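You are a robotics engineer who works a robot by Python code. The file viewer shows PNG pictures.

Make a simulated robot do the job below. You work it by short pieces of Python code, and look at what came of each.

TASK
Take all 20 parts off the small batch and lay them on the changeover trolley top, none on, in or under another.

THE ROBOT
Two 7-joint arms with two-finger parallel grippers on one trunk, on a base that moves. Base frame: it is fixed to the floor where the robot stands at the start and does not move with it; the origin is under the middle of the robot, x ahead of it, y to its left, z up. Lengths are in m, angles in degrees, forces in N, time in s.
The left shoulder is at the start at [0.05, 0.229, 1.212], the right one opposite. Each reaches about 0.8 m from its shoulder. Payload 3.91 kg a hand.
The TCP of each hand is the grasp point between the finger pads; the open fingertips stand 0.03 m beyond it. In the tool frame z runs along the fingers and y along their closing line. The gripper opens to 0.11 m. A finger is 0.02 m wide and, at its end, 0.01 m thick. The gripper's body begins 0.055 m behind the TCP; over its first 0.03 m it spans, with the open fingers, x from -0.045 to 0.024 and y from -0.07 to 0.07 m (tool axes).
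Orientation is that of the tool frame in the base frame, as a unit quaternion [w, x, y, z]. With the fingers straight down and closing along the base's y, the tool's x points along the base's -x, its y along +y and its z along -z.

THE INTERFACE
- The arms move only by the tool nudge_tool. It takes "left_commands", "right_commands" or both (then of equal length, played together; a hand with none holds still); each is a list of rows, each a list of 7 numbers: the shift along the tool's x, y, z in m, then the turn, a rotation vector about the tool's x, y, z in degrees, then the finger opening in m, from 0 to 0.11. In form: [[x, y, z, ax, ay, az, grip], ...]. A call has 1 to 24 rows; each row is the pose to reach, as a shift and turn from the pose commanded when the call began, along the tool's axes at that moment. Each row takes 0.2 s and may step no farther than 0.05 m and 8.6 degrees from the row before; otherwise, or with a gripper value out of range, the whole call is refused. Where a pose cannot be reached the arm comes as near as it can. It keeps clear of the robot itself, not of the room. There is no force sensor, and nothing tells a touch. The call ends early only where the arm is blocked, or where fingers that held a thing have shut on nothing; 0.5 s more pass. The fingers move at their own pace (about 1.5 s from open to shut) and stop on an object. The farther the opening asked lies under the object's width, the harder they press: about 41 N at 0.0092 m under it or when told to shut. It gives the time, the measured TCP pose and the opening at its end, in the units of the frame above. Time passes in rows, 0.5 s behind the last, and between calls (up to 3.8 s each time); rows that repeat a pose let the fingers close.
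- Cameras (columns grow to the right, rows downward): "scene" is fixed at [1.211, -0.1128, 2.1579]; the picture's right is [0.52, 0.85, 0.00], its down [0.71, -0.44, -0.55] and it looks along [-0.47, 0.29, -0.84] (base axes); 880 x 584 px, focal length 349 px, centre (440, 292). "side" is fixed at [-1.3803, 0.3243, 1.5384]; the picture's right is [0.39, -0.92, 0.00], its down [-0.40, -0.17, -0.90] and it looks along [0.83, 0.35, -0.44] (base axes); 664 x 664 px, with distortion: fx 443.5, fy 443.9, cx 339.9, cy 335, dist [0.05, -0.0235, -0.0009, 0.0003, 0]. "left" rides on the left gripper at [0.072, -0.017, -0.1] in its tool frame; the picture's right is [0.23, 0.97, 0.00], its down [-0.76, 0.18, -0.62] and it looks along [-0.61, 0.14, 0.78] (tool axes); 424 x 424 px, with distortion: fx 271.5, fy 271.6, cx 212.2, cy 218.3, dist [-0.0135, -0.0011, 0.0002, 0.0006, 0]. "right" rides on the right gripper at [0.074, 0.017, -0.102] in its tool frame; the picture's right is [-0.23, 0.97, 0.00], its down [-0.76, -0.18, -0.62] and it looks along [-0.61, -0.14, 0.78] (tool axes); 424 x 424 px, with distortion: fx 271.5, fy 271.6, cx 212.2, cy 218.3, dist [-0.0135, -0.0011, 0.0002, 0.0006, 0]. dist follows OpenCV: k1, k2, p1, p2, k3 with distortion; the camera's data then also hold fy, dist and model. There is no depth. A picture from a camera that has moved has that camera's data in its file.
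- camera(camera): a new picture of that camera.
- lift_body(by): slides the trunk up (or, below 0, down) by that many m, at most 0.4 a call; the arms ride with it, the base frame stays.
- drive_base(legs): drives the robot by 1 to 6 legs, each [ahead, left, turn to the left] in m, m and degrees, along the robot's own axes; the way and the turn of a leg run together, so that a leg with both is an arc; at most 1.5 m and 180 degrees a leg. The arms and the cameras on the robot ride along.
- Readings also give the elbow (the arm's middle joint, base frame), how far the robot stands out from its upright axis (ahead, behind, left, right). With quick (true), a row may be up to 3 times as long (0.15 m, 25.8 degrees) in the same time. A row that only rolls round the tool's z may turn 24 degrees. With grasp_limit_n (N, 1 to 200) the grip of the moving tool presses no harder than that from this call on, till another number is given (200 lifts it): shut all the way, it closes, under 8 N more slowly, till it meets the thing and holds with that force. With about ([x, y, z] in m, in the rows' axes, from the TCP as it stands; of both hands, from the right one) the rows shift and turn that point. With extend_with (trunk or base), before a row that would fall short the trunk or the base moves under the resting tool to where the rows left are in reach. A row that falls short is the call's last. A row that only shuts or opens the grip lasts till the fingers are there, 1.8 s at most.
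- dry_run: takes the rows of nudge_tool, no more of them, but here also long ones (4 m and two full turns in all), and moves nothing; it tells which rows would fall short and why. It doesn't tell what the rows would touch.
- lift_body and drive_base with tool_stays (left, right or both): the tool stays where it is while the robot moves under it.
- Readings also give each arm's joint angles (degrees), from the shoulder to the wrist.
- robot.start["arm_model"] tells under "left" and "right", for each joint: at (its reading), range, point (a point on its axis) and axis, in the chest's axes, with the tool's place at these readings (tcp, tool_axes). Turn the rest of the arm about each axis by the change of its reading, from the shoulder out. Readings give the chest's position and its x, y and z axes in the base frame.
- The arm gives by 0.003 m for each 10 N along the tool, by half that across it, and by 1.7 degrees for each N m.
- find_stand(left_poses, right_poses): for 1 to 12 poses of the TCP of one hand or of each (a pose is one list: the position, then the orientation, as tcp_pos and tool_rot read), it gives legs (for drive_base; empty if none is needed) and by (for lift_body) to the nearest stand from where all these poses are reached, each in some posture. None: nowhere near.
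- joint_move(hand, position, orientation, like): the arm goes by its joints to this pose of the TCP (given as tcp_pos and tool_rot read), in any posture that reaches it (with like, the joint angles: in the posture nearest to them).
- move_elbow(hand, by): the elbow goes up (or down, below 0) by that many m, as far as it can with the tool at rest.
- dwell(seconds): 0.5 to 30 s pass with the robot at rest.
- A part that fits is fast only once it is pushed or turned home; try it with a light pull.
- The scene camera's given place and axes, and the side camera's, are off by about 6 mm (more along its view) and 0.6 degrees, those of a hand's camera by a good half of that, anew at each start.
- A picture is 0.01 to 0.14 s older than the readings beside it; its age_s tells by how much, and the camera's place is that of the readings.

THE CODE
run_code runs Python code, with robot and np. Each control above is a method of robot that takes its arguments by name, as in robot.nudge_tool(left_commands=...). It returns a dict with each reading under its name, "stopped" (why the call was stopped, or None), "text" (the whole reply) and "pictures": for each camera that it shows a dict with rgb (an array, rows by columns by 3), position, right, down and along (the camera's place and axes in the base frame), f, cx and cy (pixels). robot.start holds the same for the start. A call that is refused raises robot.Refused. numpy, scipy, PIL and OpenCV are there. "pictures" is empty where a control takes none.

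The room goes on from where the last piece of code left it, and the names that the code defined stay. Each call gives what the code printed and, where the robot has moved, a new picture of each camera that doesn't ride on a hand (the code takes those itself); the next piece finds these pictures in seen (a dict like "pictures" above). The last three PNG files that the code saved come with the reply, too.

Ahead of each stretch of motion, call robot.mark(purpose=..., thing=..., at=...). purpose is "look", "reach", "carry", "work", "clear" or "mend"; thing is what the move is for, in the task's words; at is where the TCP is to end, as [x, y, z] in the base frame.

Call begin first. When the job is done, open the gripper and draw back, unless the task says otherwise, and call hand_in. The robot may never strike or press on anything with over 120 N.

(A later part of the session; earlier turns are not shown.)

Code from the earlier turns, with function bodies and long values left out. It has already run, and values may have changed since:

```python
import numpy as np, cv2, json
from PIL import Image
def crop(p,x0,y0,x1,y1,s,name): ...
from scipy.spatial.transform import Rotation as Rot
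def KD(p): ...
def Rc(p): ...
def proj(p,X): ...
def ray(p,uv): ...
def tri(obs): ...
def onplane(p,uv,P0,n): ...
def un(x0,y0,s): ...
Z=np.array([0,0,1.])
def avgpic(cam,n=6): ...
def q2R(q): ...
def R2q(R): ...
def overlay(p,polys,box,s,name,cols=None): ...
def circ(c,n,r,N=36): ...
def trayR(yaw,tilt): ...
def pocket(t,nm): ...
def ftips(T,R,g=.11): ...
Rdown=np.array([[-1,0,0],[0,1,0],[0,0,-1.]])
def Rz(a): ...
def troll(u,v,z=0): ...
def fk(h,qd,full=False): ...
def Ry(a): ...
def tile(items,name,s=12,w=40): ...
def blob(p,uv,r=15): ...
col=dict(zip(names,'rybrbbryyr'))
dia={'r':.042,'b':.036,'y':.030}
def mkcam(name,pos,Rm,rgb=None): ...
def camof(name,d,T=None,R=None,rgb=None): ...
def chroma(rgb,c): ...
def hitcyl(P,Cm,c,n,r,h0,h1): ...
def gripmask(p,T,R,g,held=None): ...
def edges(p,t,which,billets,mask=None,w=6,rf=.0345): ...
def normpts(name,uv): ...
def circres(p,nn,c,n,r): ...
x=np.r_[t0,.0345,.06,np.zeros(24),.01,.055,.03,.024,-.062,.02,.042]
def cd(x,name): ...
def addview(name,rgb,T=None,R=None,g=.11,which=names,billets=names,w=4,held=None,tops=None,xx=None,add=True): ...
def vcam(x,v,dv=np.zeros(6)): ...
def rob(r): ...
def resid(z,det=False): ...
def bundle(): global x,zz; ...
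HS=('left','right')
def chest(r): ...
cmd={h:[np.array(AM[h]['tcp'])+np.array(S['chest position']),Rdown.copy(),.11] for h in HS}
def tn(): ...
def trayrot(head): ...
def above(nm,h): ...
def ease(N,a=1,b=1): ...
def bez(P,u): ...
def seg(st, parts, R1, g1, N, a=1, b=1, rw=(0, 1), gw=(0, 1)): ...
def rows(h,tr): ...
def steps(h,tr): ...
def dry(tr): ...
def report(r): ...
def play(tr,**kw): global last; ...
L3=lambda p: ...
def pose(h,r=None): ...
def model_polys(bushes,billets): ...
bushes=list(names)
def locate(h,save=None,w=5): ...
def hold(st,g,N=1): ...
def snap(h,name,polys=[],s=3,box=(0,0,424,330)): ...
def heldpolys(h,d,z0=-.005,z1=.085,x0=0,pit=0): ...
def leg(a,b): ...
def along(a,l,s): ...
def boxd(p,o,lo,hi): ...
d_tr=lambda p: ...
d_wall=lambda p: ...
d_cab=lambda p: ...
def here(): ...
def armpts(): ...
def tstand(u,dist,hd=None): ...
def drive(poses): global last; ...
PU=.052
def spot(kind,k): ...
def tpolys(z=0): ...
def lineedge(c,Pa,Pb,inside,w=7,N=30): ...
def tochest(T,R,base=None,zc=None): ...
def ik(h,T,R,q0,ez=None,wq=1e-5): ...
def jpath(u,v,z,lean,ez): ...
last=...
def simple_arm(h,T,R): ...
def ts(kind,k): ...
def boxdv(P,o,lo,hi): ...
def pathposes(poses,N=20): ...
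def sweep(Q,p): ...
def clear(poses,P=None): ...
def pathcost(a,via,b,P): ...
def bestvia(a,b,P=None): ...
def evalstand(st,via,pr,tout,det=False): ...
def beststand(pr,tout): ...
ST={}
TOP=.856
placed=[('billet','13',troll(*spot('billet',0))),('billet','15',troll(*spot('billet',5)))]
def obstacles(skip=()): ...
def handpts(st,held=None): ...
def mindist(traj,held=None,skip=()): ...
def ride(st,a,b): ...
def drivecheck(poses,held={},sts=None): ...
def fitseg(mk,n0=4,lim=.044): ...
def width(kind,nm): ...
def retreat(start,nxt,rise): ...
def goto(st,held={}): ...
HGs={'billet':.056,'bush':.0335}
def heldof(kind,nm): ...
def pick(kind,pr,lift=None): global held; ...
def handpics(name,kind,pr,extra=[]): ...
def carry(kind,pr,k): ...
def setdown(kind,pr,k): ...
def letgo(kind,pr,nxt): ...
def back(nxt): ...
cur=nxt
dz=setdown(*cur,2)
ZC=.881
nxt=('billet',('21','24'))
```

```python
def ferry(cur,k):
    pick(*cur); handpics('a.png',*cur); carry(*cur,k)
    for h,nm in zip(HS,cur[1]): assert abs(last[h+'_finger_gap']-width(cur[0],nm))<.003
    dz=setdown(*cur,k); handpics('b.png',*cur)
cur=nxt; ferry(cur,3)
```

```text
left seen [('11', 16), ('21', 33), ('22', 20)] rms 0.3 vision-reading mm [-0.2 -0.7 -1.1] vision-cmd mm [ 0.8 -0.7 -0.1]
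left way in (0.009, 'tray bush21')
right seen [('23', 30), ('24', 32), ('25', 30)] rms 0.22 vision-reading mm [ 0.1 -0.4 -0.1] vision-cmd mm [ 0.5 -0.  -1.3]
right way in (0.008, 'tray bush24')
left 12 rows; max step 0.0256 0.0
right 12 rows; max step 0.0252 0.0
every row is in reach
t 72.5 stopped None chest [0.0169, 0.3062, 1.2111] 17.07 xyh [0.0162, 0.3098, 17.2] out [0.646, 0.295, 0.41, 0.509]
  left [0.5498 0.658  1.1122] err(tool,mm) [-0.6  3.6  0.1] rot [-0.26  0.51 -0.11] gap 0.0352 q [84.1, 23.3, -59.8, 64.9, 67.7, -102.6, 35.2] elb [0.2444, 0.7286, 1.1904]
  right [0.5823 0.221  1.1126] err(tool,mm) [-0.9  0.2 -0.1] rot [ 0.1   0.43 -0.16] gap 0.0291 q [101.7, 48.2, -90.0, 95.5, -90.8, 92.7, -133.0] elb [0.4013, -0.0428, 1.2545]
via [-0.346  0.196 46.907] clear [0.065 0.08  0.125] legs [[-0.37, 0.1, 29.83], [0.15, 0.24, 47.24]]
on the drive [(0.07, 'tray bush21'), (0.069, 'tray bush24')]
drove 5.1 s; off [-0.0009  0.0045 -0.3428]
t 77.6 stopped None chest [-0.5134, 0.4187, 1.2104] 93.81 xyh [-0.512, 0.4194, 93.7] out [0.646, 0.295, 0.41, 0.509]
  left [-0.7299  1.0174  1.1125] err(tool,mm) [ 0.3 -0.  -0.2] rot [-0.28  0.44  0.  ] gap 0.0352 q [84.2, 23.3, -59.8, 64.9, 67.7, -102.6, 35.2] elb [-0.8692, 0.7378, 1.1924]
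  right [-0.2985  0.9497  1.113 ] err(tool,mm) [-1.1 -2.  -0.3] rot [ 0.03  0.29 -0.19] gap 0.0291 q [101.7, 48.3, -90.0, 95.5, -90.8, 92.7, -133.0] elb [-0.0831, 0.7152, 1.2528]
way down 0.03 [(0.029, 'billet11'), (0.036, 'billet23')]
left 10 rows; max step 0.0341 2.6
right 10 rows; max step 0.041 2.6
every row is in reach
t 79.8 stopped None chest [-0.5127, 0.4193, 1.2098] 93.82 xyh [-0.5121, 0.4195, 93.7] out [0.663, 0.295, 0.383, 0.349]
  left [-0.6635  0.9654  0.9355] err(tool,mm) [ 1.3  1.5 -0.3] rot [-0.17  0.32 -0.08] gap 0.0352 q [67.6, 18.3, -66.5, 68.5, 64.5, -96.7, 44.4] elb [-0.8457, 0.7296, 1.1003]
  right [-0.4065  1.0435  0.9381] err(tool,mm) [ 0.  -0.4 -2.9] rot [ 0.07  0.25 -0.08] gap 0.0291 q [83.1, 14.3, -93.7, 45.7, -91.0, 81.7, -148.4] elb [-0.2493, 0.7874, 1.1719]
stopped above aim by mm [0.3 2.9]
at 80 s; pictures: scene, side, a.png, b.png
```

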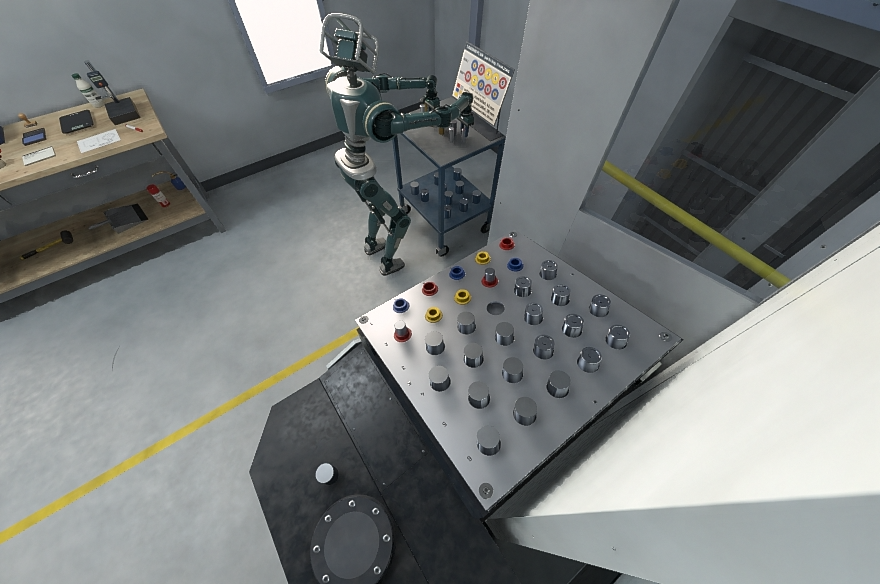

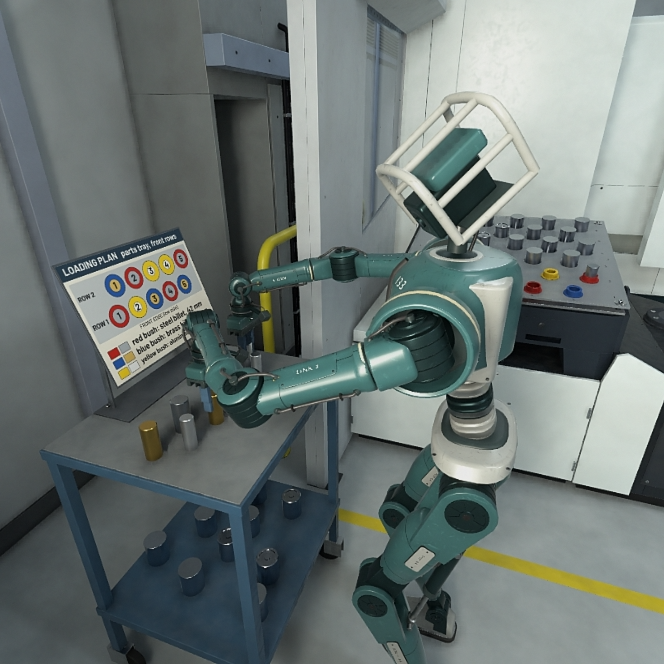

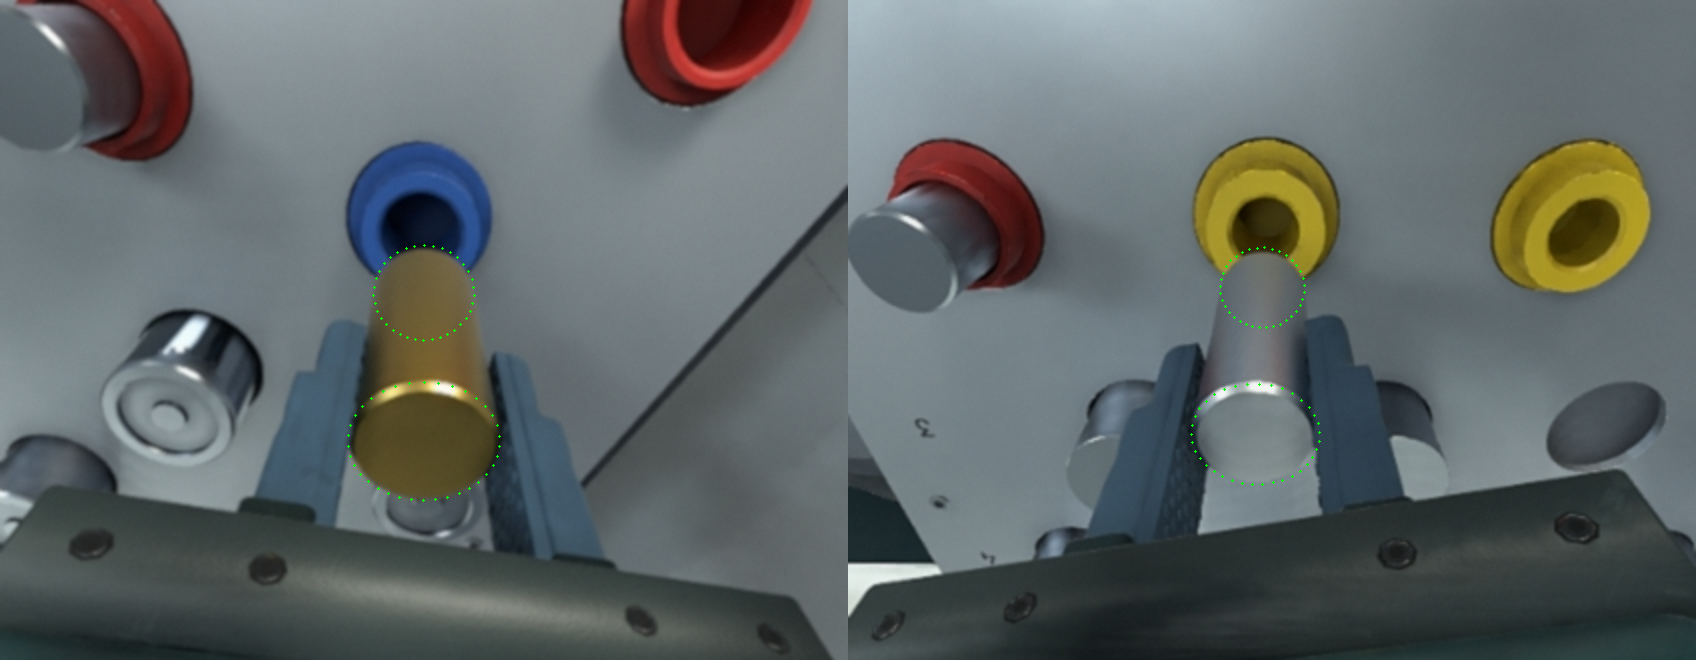

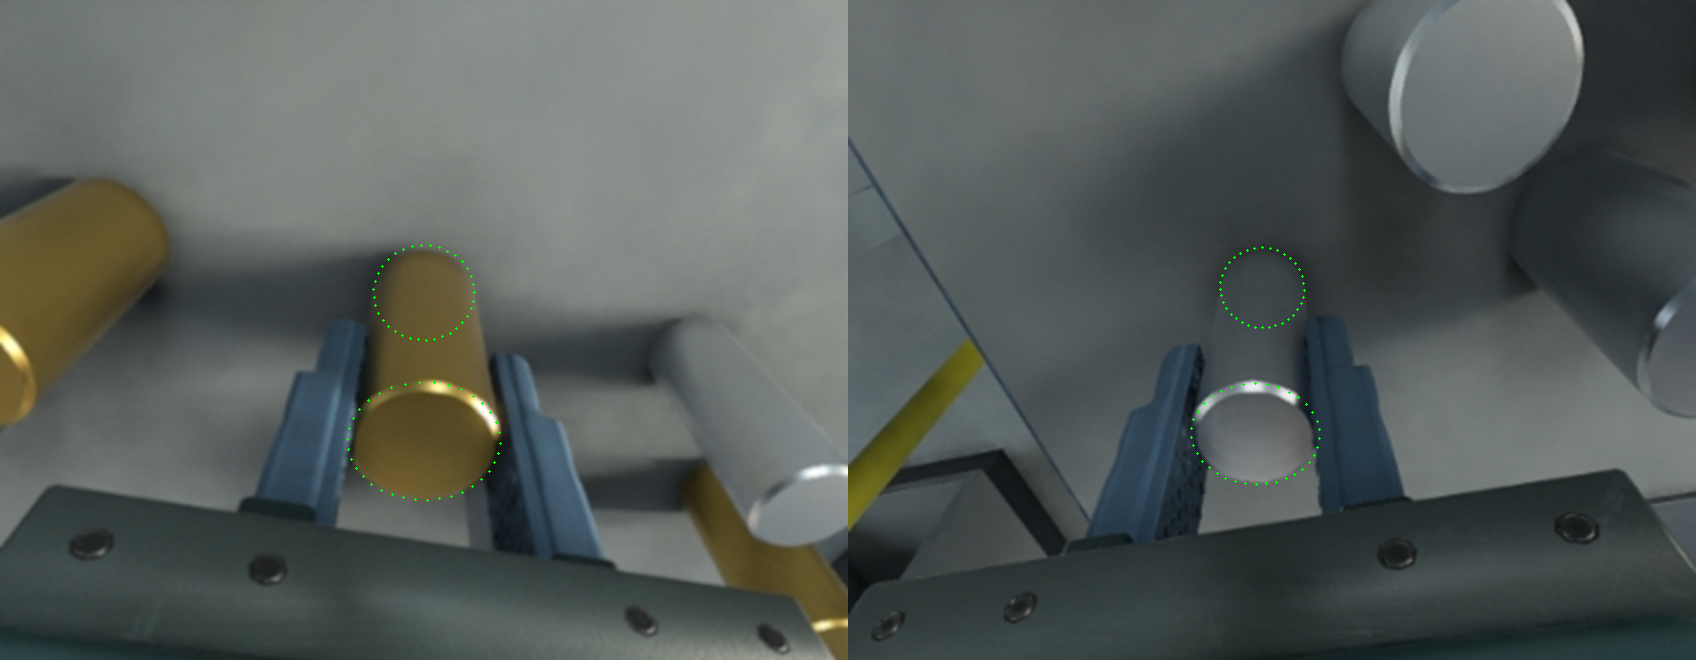

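```python
nxt=('billet',('22','25')); letgo(*cur,nxt); back(nxt)
```

```text
way up [(0.012, 'billet21'), (0.012, 'billet24')]
left 9 rows; max step 0.0306 2.5
right 9 rows; max step 0.0419 2.5
every row is in reach
t 83.4 stopped None chest [-0.5125, 0.4194, 1.21] 93.82 xyh [-0.5121, 0.4195, 93.7] out [0.657, 0.295, 0.39, 0.524]
  left [-0.7064  1.0309  1.0803] err(tool,mm) [-0.6 -0.5  1.8] rot [-0.14  0.17  0.  ] gap 0.0663 q [81.8, 19.4, -60.7, 60.9, 65.5, -98.6, 35.2] elb [-0.8499, 0.7425, 1.178]
  right [-0.2793  0.9405  1.0836] err(tool,mm) [-0.3 -2.  -1.5] rot [ 0.08  0.59 -0.11] gap 0.0659 q [98.2, 52.1, -90.0, 98.9, -93.5, 90.9, -133.6] elb [-0.0683, 0.7014, 1.2393]
via [-0.337  0.186 57.892] clear [0.06  0.075 0.125] legs [[-0.19, -0.23, -35.93], [0.27, -0.26, -38.07]]
on the drive [(0.046, 'tray billet22'), (0.045, 'tray billet25')]
drove 5.2 s; off [ 0.0002 -0.0004 -0.4327]
t 88.6 stopped None chest [0.0334, 0.1548, 1.2102] 19.39 xyh [0.0345, 0.153, 19.4] out [0.657, 0.295, 0.39, 0.524]
  left [0.5698 0.5056 1.0809] err(tool,mm) [-0.1 -0.5  1.1] rot [-0.21  0.36 -0.15] gap 0.0663 q [81.9, 19.3, -60.7, 60.7, 65.5, -98.7, 35.1] elb [0.255, 0.5639, 1.1789]
  right [0.5984 0.07   1.084 ] err(tool,mm) [-0.8 -2.2 -1.8] rot [ 0.12  0.53 -0.07] gap 0.0659 q [99.3, 52.2, -91.7, 99.0, -93.0, 90.0, -133.4] elb [0.4273, -0.2003, 1.2438]
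left seen [('12', 16), ('21', 22), ('22', 31), ('23', 18)] rms 0.29 vision-reading mm [ 0.7 -2.   0.1] vision-cmd mm [ 1.2 -2.3 -1. ]
right seen [('24', 30), ('25', 30)] rms 0.18 vision-reading mm [-0.9 -1.2 -0.6] vision-cmd mm [ 0.2 -3.1  1.5]
at 89 s; pictures: scene, side, b.png
```

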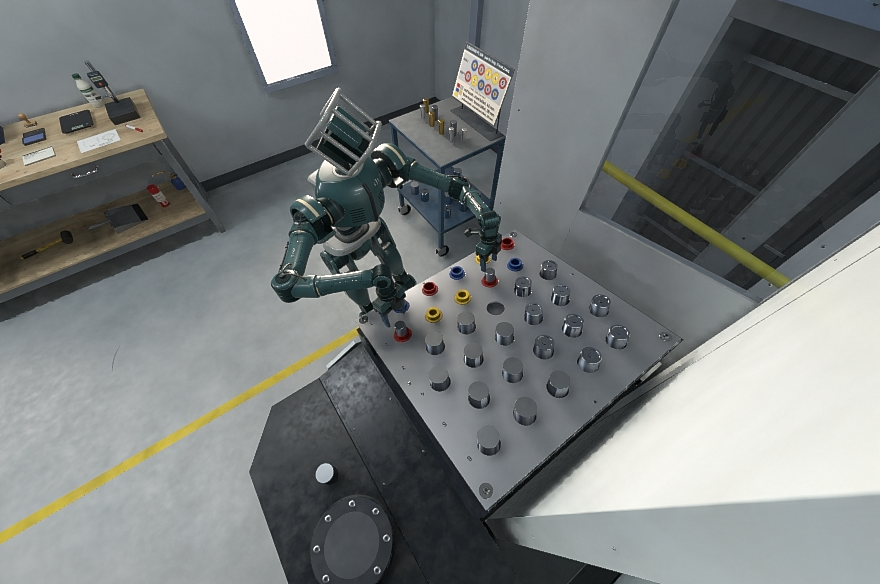

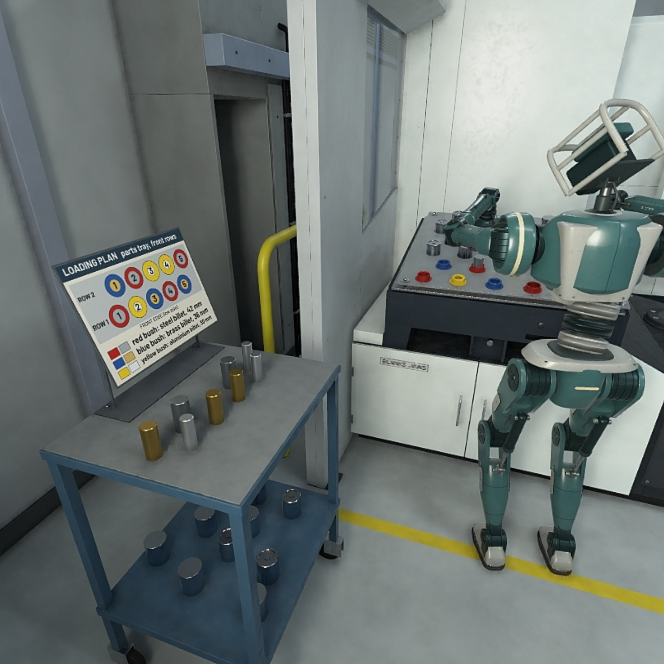

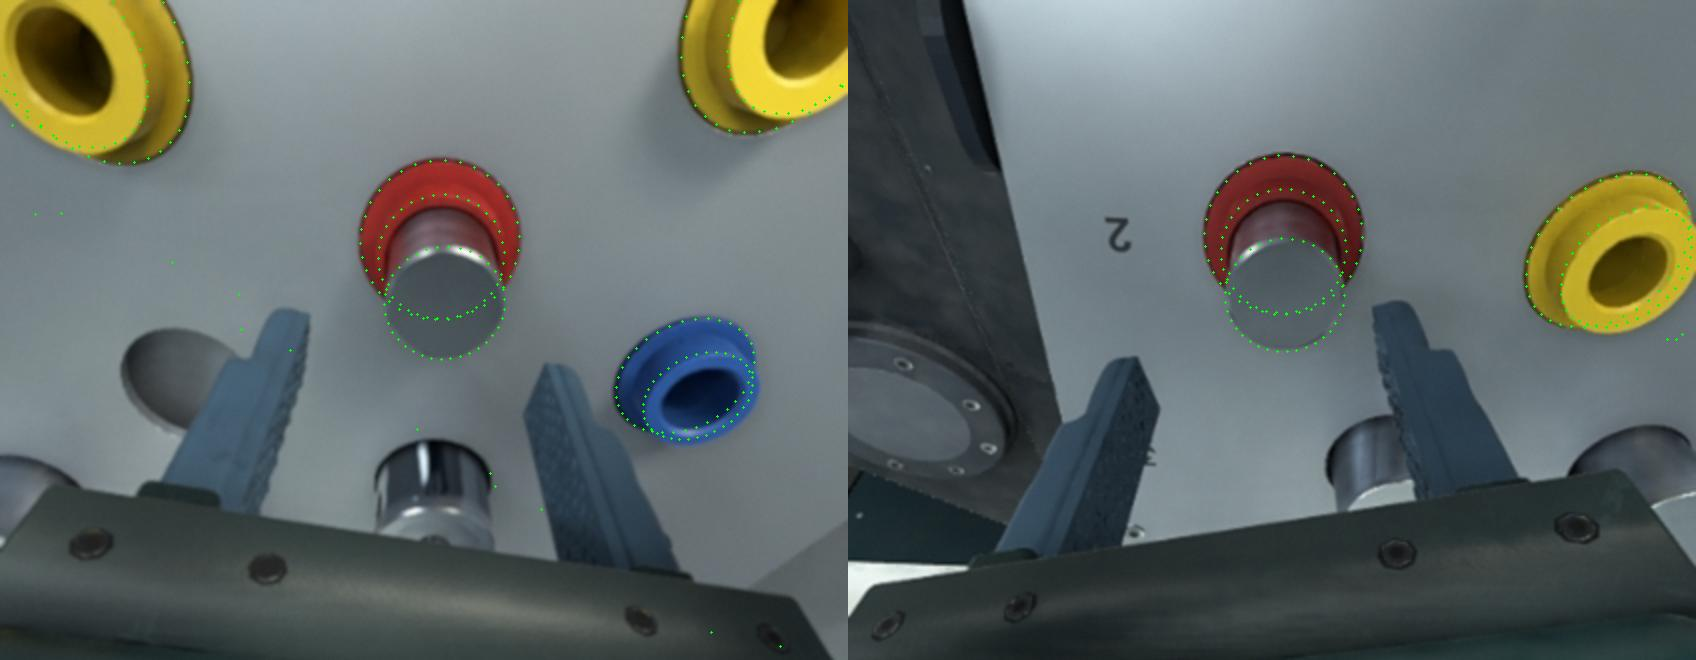

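```python
Tv,vl=locate('left'); cN=camof('left',cd(x,'left'),Tv,pose('left')[1],vl['rgb'])
overlay(cN,[circ(above(nm,.020),tn(),.026,60) for nm in('12','21','23','22')]+[circ(above(nm,0),tn(),.026,60) for nm in('12','21','23')],(0,0,424,250),4,'c.png')
cur=nxt; ferry(cur,4)
```

```text
left seen [('12', 16), ('21', 22), ('22', 31), ('23', 18)] rms 0.29 vision-reading mm [ 0.7 -2.   0.1] vision-cmd mm [ 1.2 -2.3 -1. ]
left seen [('12', 16), ('21', 22), ('22', 31), ('23', 18)] rms 0.29 vision-reading mm [ 0.7 -2.   0.1] vision-cmd mm [ 1.2 -2.3 -1. ]
left way in (0.011, 'tray bush22')
right seen [('24', 30), ('25', 30)] rms 0.18 vision-reading mm [-0.9 -1.2 -0.6] vision-cmd mm [ 0.2 -3.1  1.5]
right way in (0.011, 'tray bush25')
left 12 rows; max step 0.0247 0.0
right 12 rows; max step 0.0258 0.0
every row is in reach
t 92.9 stopped None chest [0.0349, 0.1523, 1.2112] 19.37 xyh [0.0349, 0.1528, 19.4] out [0.65, 0.295, 0.397, 0.519]
  left [0.5614 0.5088 1.1108] err(tool,mm) [-0.1 -1.1  1.7] rot [-0.26  0.47 -0.15] gap 0.0415 q [84.2, 20.7, -59.2, 62.7, 66.8, -102.6, 35.5] elb [0.2543, 0.5713, 1.1884]
  right [0.5926 0.0765 1.1128] err(tool,mm) [-0.9  0.4 -0.3] rot [ 0.16  0.79 -0.06] gap 0.0415 q [100.9, 50.7, -88.6, 98.7, -91.1, 94.3, -132.4] elb [0.4304, -0.1918, 1.2507]
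via [-0.334  0.175 62.972] clear [0.065 0.074 0.125] legs [[-0.27, 0.27, 43.61], [0.21, 0.19, 31.18]]
on the drive [(0.07, 'tray bush22'), (0.068, 'tray bush25')]
drove 5.2 s; off [-0.0032 -0.0068  0.3353]
t 98.1 stopped None chest [-0.4845, 0.4097, 1.2113] 94.49 xyh [-0.4869, 0.4071, 94.5] out [0.65, 0.295, 0.397, 0.519]
  left [-0.6949  1.0104  1.1115] err(tool,mm) [-0.6 -0.1  1. ] rot [-0.25  0.61  0.04] gap 0.0415 q [84.2, 20.7, -59.2, 62.6, 66.8, -102.6, 35.5] elb [-0.8329, 0.7281, 1.1917]
  right [-0.2675  0.9284  1.1118] err(tool,mm) [ 0.2 -0.   0.6] rot [ 0.21  0.78 -0.17] gap 0.0415 q [101.0, 50.8, -88.6, 98.9, -91.1, 94.3, -132.4] elb [-0.0489, 0.7024, 1.2512]
way down 0.03 [(0.031, 'billet21'), (0.035, 'billet24')]
left 9 rows; max step 0.0376 2.9
right 9 rows; max step 0.0401 2.9
every row is in reach
t 100.2 stopped None chest [-0.485, 0.4098, 1.2119] 94.49 xyh [-0.4871, 0.4073, 94.5] out [0.673, 0.295, 0.295, 0.422]
  left [-0.6155  1.0263  0.9367] err(tool,mm) [ 2.1  1.3 -1.5] rot [-0.25  0.23 -0.13] gap 0.0415 q [75.7, -2.0, -64.4, 27.9, 60.3, -89.3, 27.2] elb [-0.7107, 0.7463, 1.1417]
  right [-0.351   0.9874  0.9361] err(tool,mm) [ 2.   0.3 -0.9] rot [ 0.3   0.5  -0.13] gap 0.0415 q [82.6, 28.1, -93.4, 68.6, -93.5, 81.7, -139.2] elb [-0.1565, 0.7666, 1.1738]
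stopped above aim by mm [1.5 0.9]
at 100 s; pictures: scene, side, c.png, a.png, b.png
```

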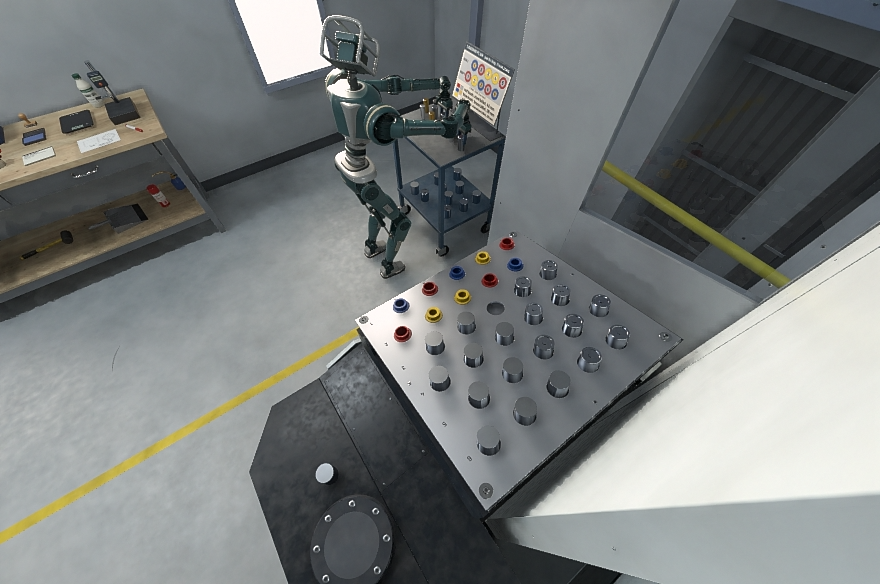

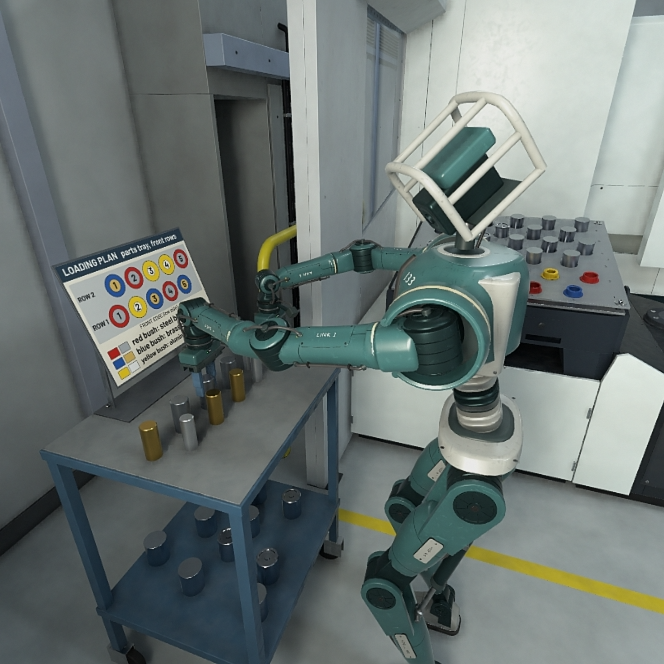

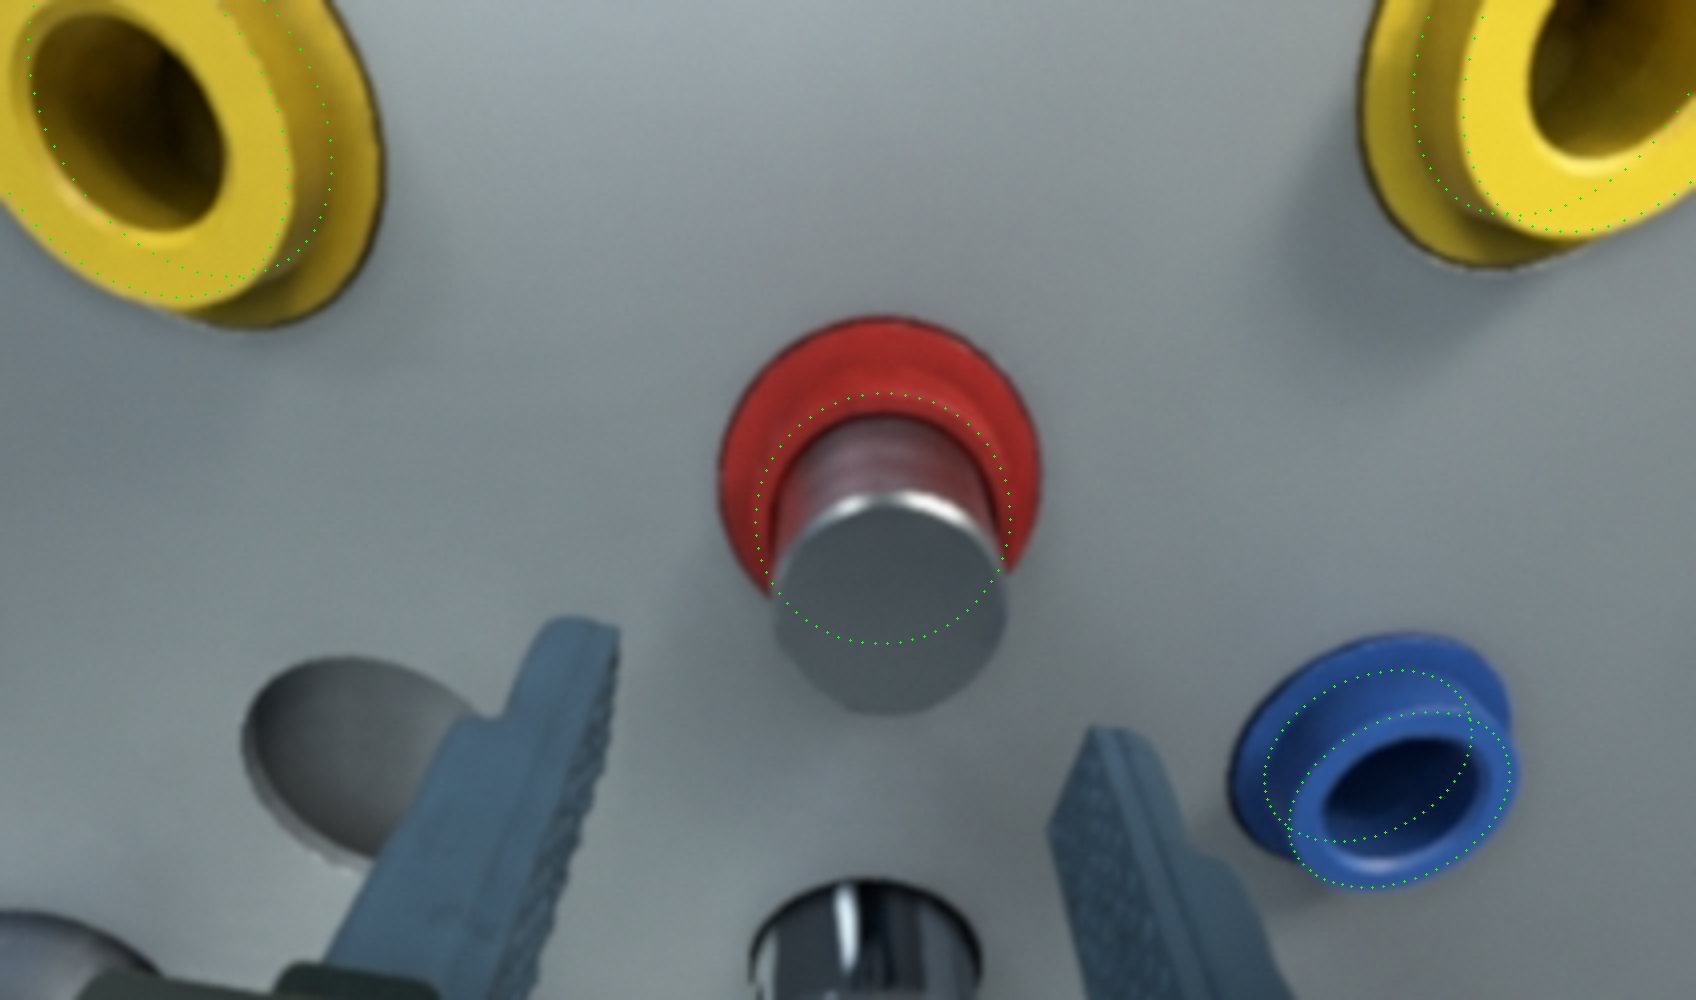

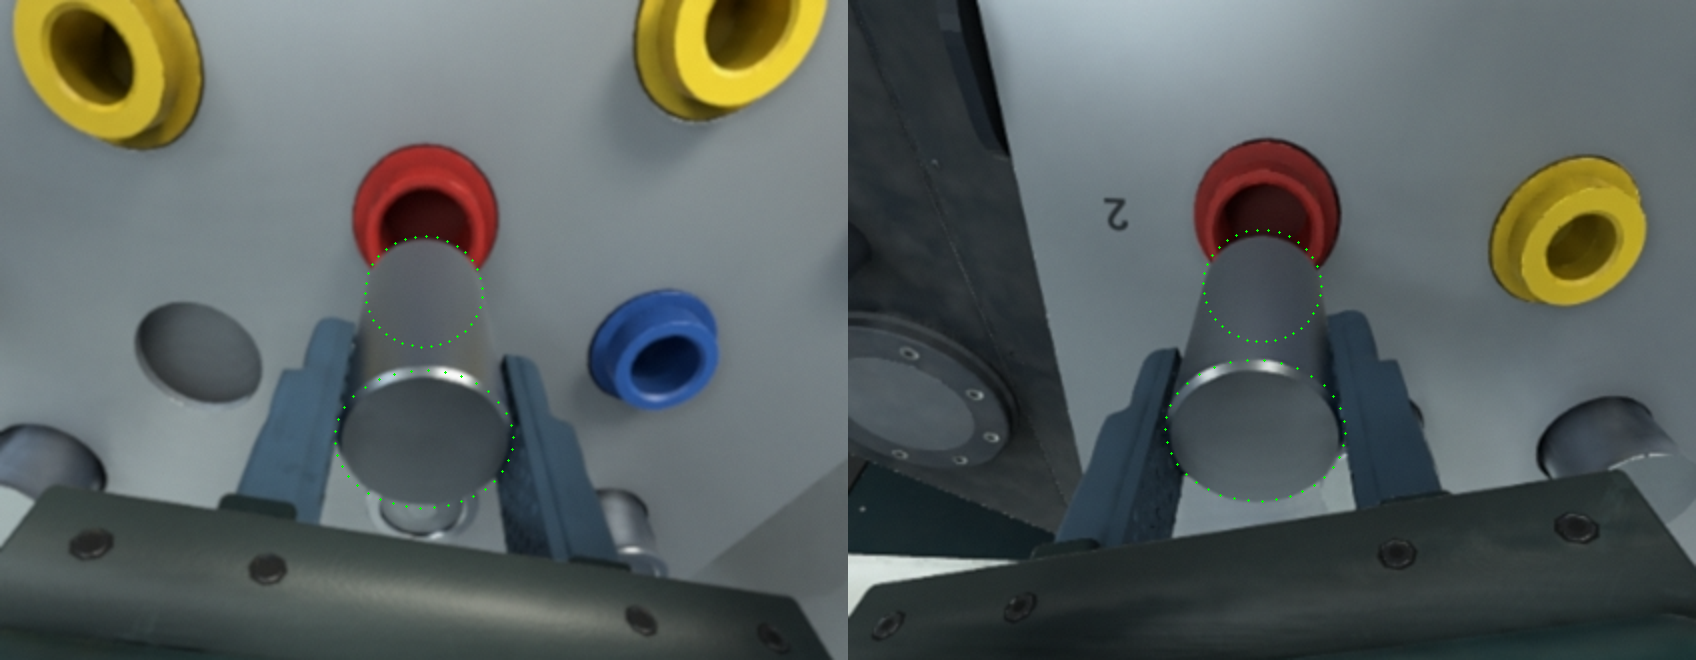

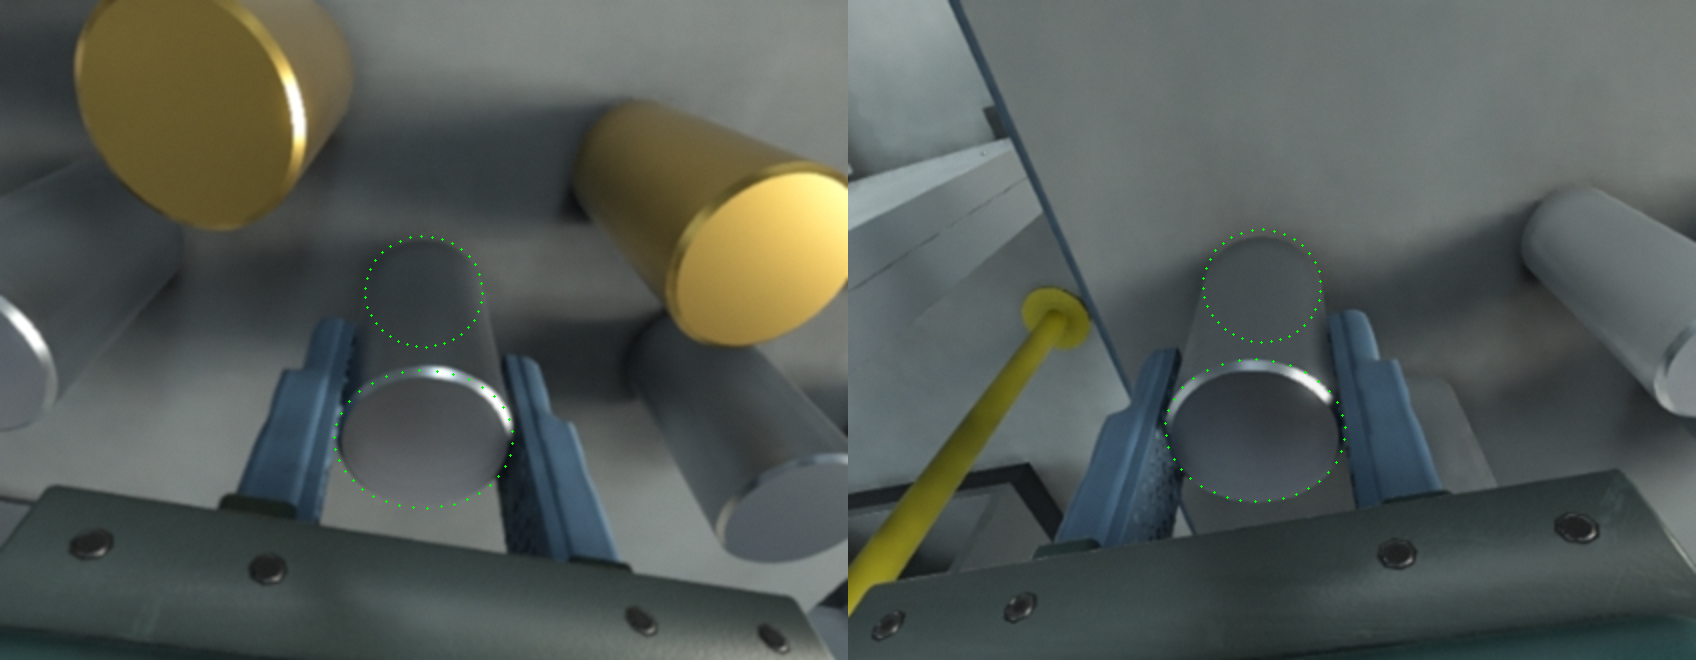

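```python
def width(kind,nm): return dia[col[nm]] if kind=='billet' else .054
HGs['bush']=.0345
def obstacles(skip=()):
    O=[]; n=tn()
    for k,nm,P in placed:
        c=np.array([P[0],P[1],TOP]); O+=[(k+nm,c,Z,dia[col[nm]]/2,.085)] if k=='billet' else [(k+nm,c,Z,.035,.025),(k+nm,c,Z,.027,.045)]
    for nm in bushes: O.append(('tray bush'+nm,above(nm,0),n,.027,.02))
    for c in '1245': O.append(('big3'+c,above('3'+c,0),n,.035,.062))
    return O
def model_polys(bushes,billets):
    n=tn(); pol=[]
    for nm in bushes: c=above(nm,0); pol+=[circ(c,n,x[8]),circ(c+.02*n,n,.027)]
    return pol
def placedpolys():
    pol=[]
    for k,nm,P in placed:
        c=np.array([P[0],P[1],TOP]); pol+=[circ(c+.085*Z,Z,dia[col[nm]]/2,24)] if k=='billet' else [circ(c+.045*Z,Z,.027,24)]
    return pol
def sidepic(name):
    p,_=avgpic('side',2); c=camof('side',cd(x,'side'),rgb=p['rgb']); overlay(c,placedpolys()+tpolys(),(30,320,350,520),5,name)
nxt=('bush',('13','15')); letgo(*cur,nxt); back(nxt); sidepic('c.png')
```

```text
way up [(0.012, 'billet22'), (0.012, 'billet25')]
left 7 rows; max step 0.0295 3.4
right 7 rows; max step 0.0259 3.4
every row is in reach
t 103.2 stopped None chest [-0.4841, 0.4081, 1.2108] 94.49 xyh [-0.4871, 0.4073, 94.5] out [0.615, 0.295, 0.407, 0.453]
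  left [-0.6602  0.9789  1.0289] err(tool,mm) [-0.4  0.1 -0.8] rot [-0.    0.79 -0.24] gap 0.0784 q [74.0, 22.8, -62.3, 75.7, 63.6, -97.6, 45.4] elb [-0.8425, 0.7154, 1.1383]
  right [-0.371   0.9483  1.0276] err(tool,mm) [ 0.8 -0.5  0.3] rot [ 0.02  0.79 -0.  ] gap 0.0783 q [92.6, 35.0, -92.9, 92.1, -97.7, 84.7, -122.4] elb [-0.1215, 0.7526, 1.2232]
via [-0.291  0.251 55.096] clear [0.073 0.184 0.125] legs [[-0.1, -0.23, -39.39], [0.12, -0.21, -40.61]]
on the drive [(0.054, 'billet15'), (0.055, 'tray bush15')]
drove 5.0 s; off [ 0.0013 -0.0005 -0.4972]
t 108.2 stopped None chest [-0.0747, 0.1524, 1.211] 13.99 xyh [-0.0763, 0.1581, 14.1] out [0.616, 0.295, 0.406, 0.453]
  left [0.4592 0.4194 1.029 ] err(tool,mm) [-0.2 -0.9 -0.9] rot [-0.2   0.64 -0.41] gap 0.0784 q [74.0, 22.7, -62.3, 75.5, 63.6, -97.6, 45.3] elb [0.1673, 0.5576, 1.1382]
  right [0.4778 0.1302 1.0277] err(tool,mm) [-0.2 -0.7  0.4] rot [0.07 0.67 0.02] gap 0.0783 q [92.6, 34.9, -92.9, 92.0, -97.7, 84.7, -122.4] elb [0.3273, -0.1493, 1.2212]
left seen [('12', 20), ('13', 32), ('14', 20), ('22', 25)] rms 0.28 vision-reading mm [ 0.  -0.6 -0.2] vision-cmd mm [ 0.2 -1.4  0.7]
right seen [('14', 23), ('15', 32), ('24', 6), ('25', 13)] rms 0.26 vision-reading mm [-1.5 -0.  -0.8] vision-cmd mm [-1.  -0.6 -1.2]
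at 108 s; pictures: scene, side, b.png, c.png
```

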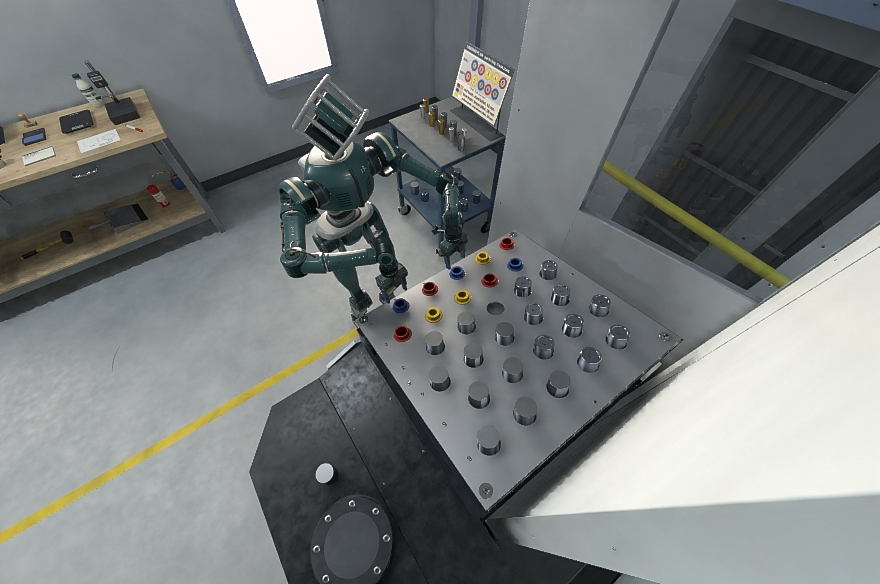

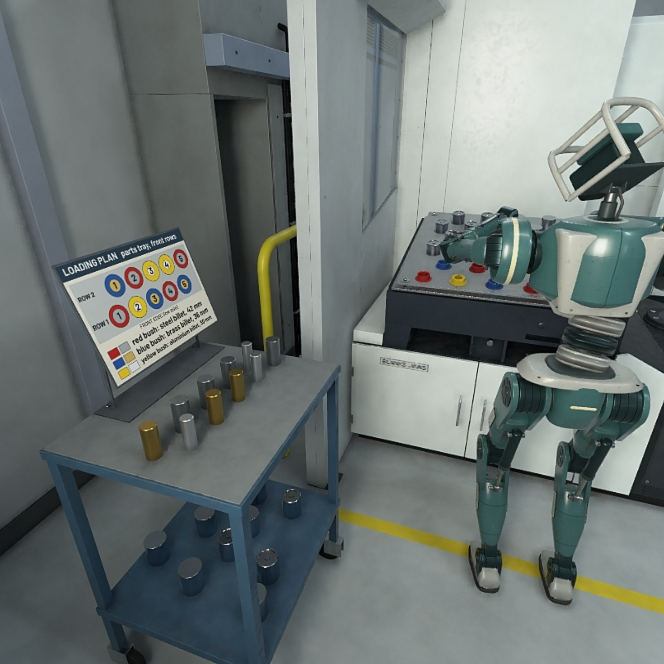

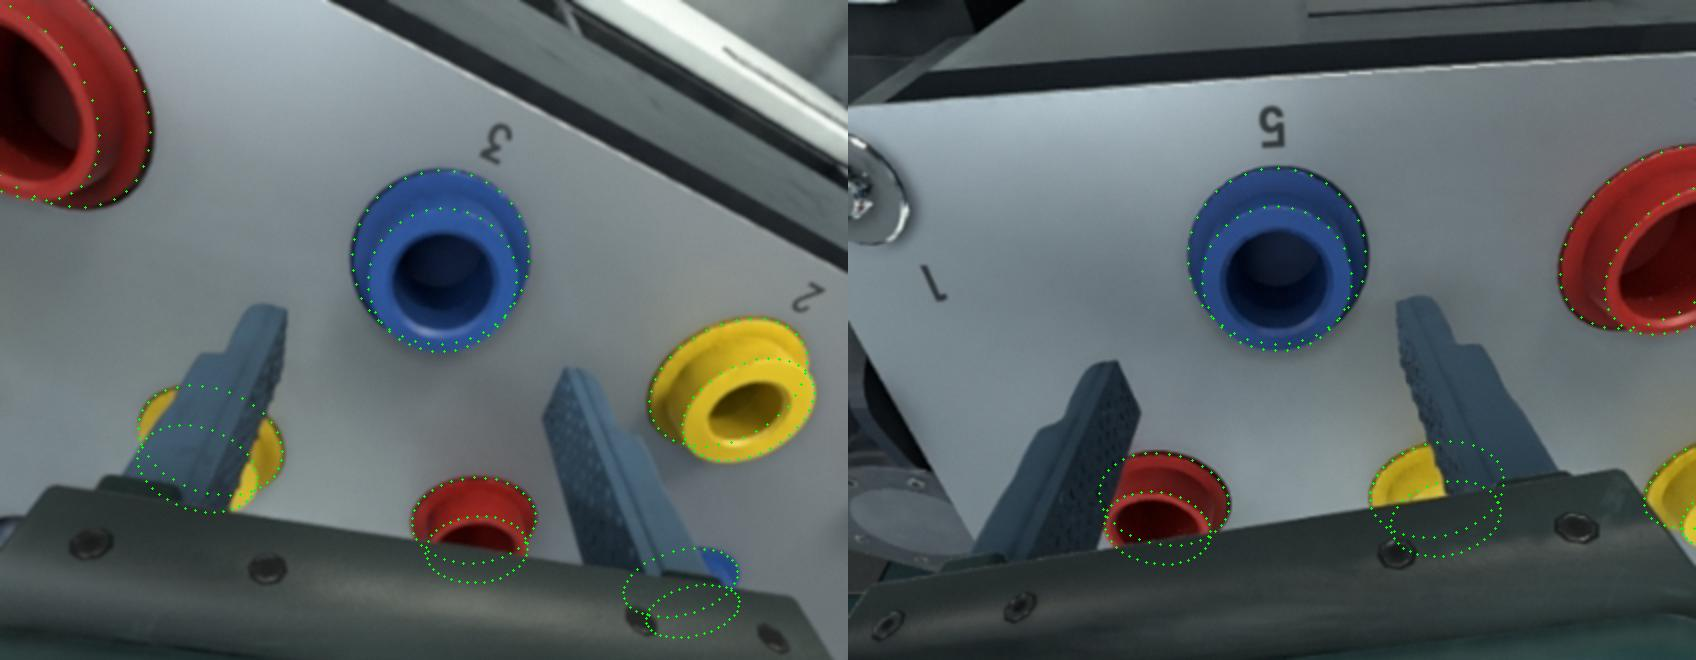

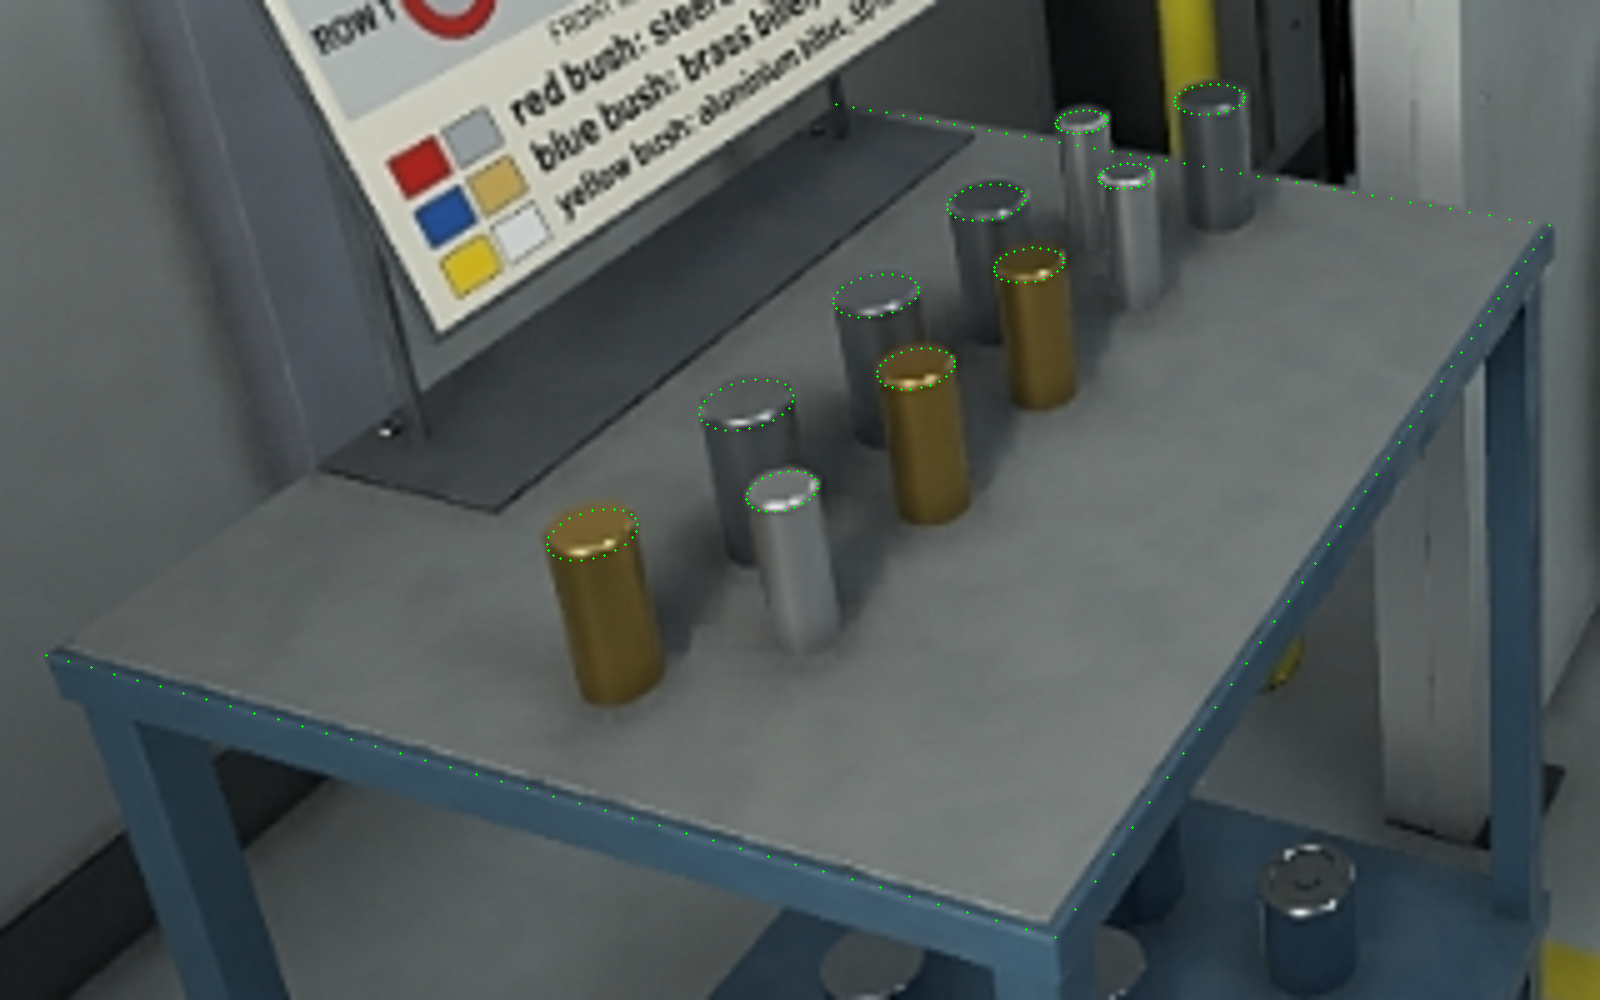

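```python
def spot(kind,k): return (-4.5*PU+k*PU,{'billet':(.255,.197),'bush':(.133,.059)}[kind][k%2])
def fixrot(w=.8):
    for h in HS: cmd[h][1]=cmd[h][1]@Rot.from_rotvec(w*Rot.from_matrix(cmd[h][1].T@pose(h)[1]).as_rotvec()).as_matrix()
fixrot(.85)
cur=nxt; pick(*cur,lift=.085); handpics('a.png',*cur)
p,_=avgpic('scene',2); c=camof('scene',cd(x,'scene'),rgb=p['rgb']); hg=HGs['bush']
overlay(c,heldpolys('left',.069,hg,hg+.0246)+heldpolys('right',.069,hg,hg+.0246),(370,220,530,330),9,'b.png');
```

```text
left seen [('12', 19), ('13', 32), ('14', 20), ('22', 25)] rms 0.28 vision-reading mm [-0.  -0.6 -0.2] vision-cmd mm [ 0.2 -1.4  0.7]
left way in (0.012, 'tray bush13')
right seen [('14', 23), ('15', 32), ('24', 6), ('25', 13)] rms 0.26 vision-reading mm [-1.5 -0.1 -0.8] vision-cmd mm [-1.  -0.7 -1.2]
right way in (0.012, 'tray bush15')
left 11 rows; max step 0.0226 0.2
right 11 rows; max step 0.0221 0.2
every row is in reach
t 112.2 stopped None chest [-0.0745, 0.1525, 1.2108] 13.98 xyh [-0.0761, 0.158, 14.1] out [0.609, 0.295, 0.415, 0.45]
  left [0.4516 0.4256 1.0429] err(tool,mm) [-1.1  1.5 -0.5] rot [0.   0.21 0.14] gap 0.0526 q [74.6, 24.5, -61.5, 78.5, 64.3, -99.0, 45.7] elb [0.1632, 0.5645, 1.1422]
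  right [0.4725 0.1338 1.0431] err(tool,mm) [-0.5 -0.9 -0.7] rot [ 0.22  0.12 -0.11] gap 0.0525 q [93.5, 34.6, -91.7, 93.1, -97.4, 86.3, -121.2] elb [0.3272, -0.1487, 1.229]
at 112 s; pictures: scene, side, a.png, b.png
```

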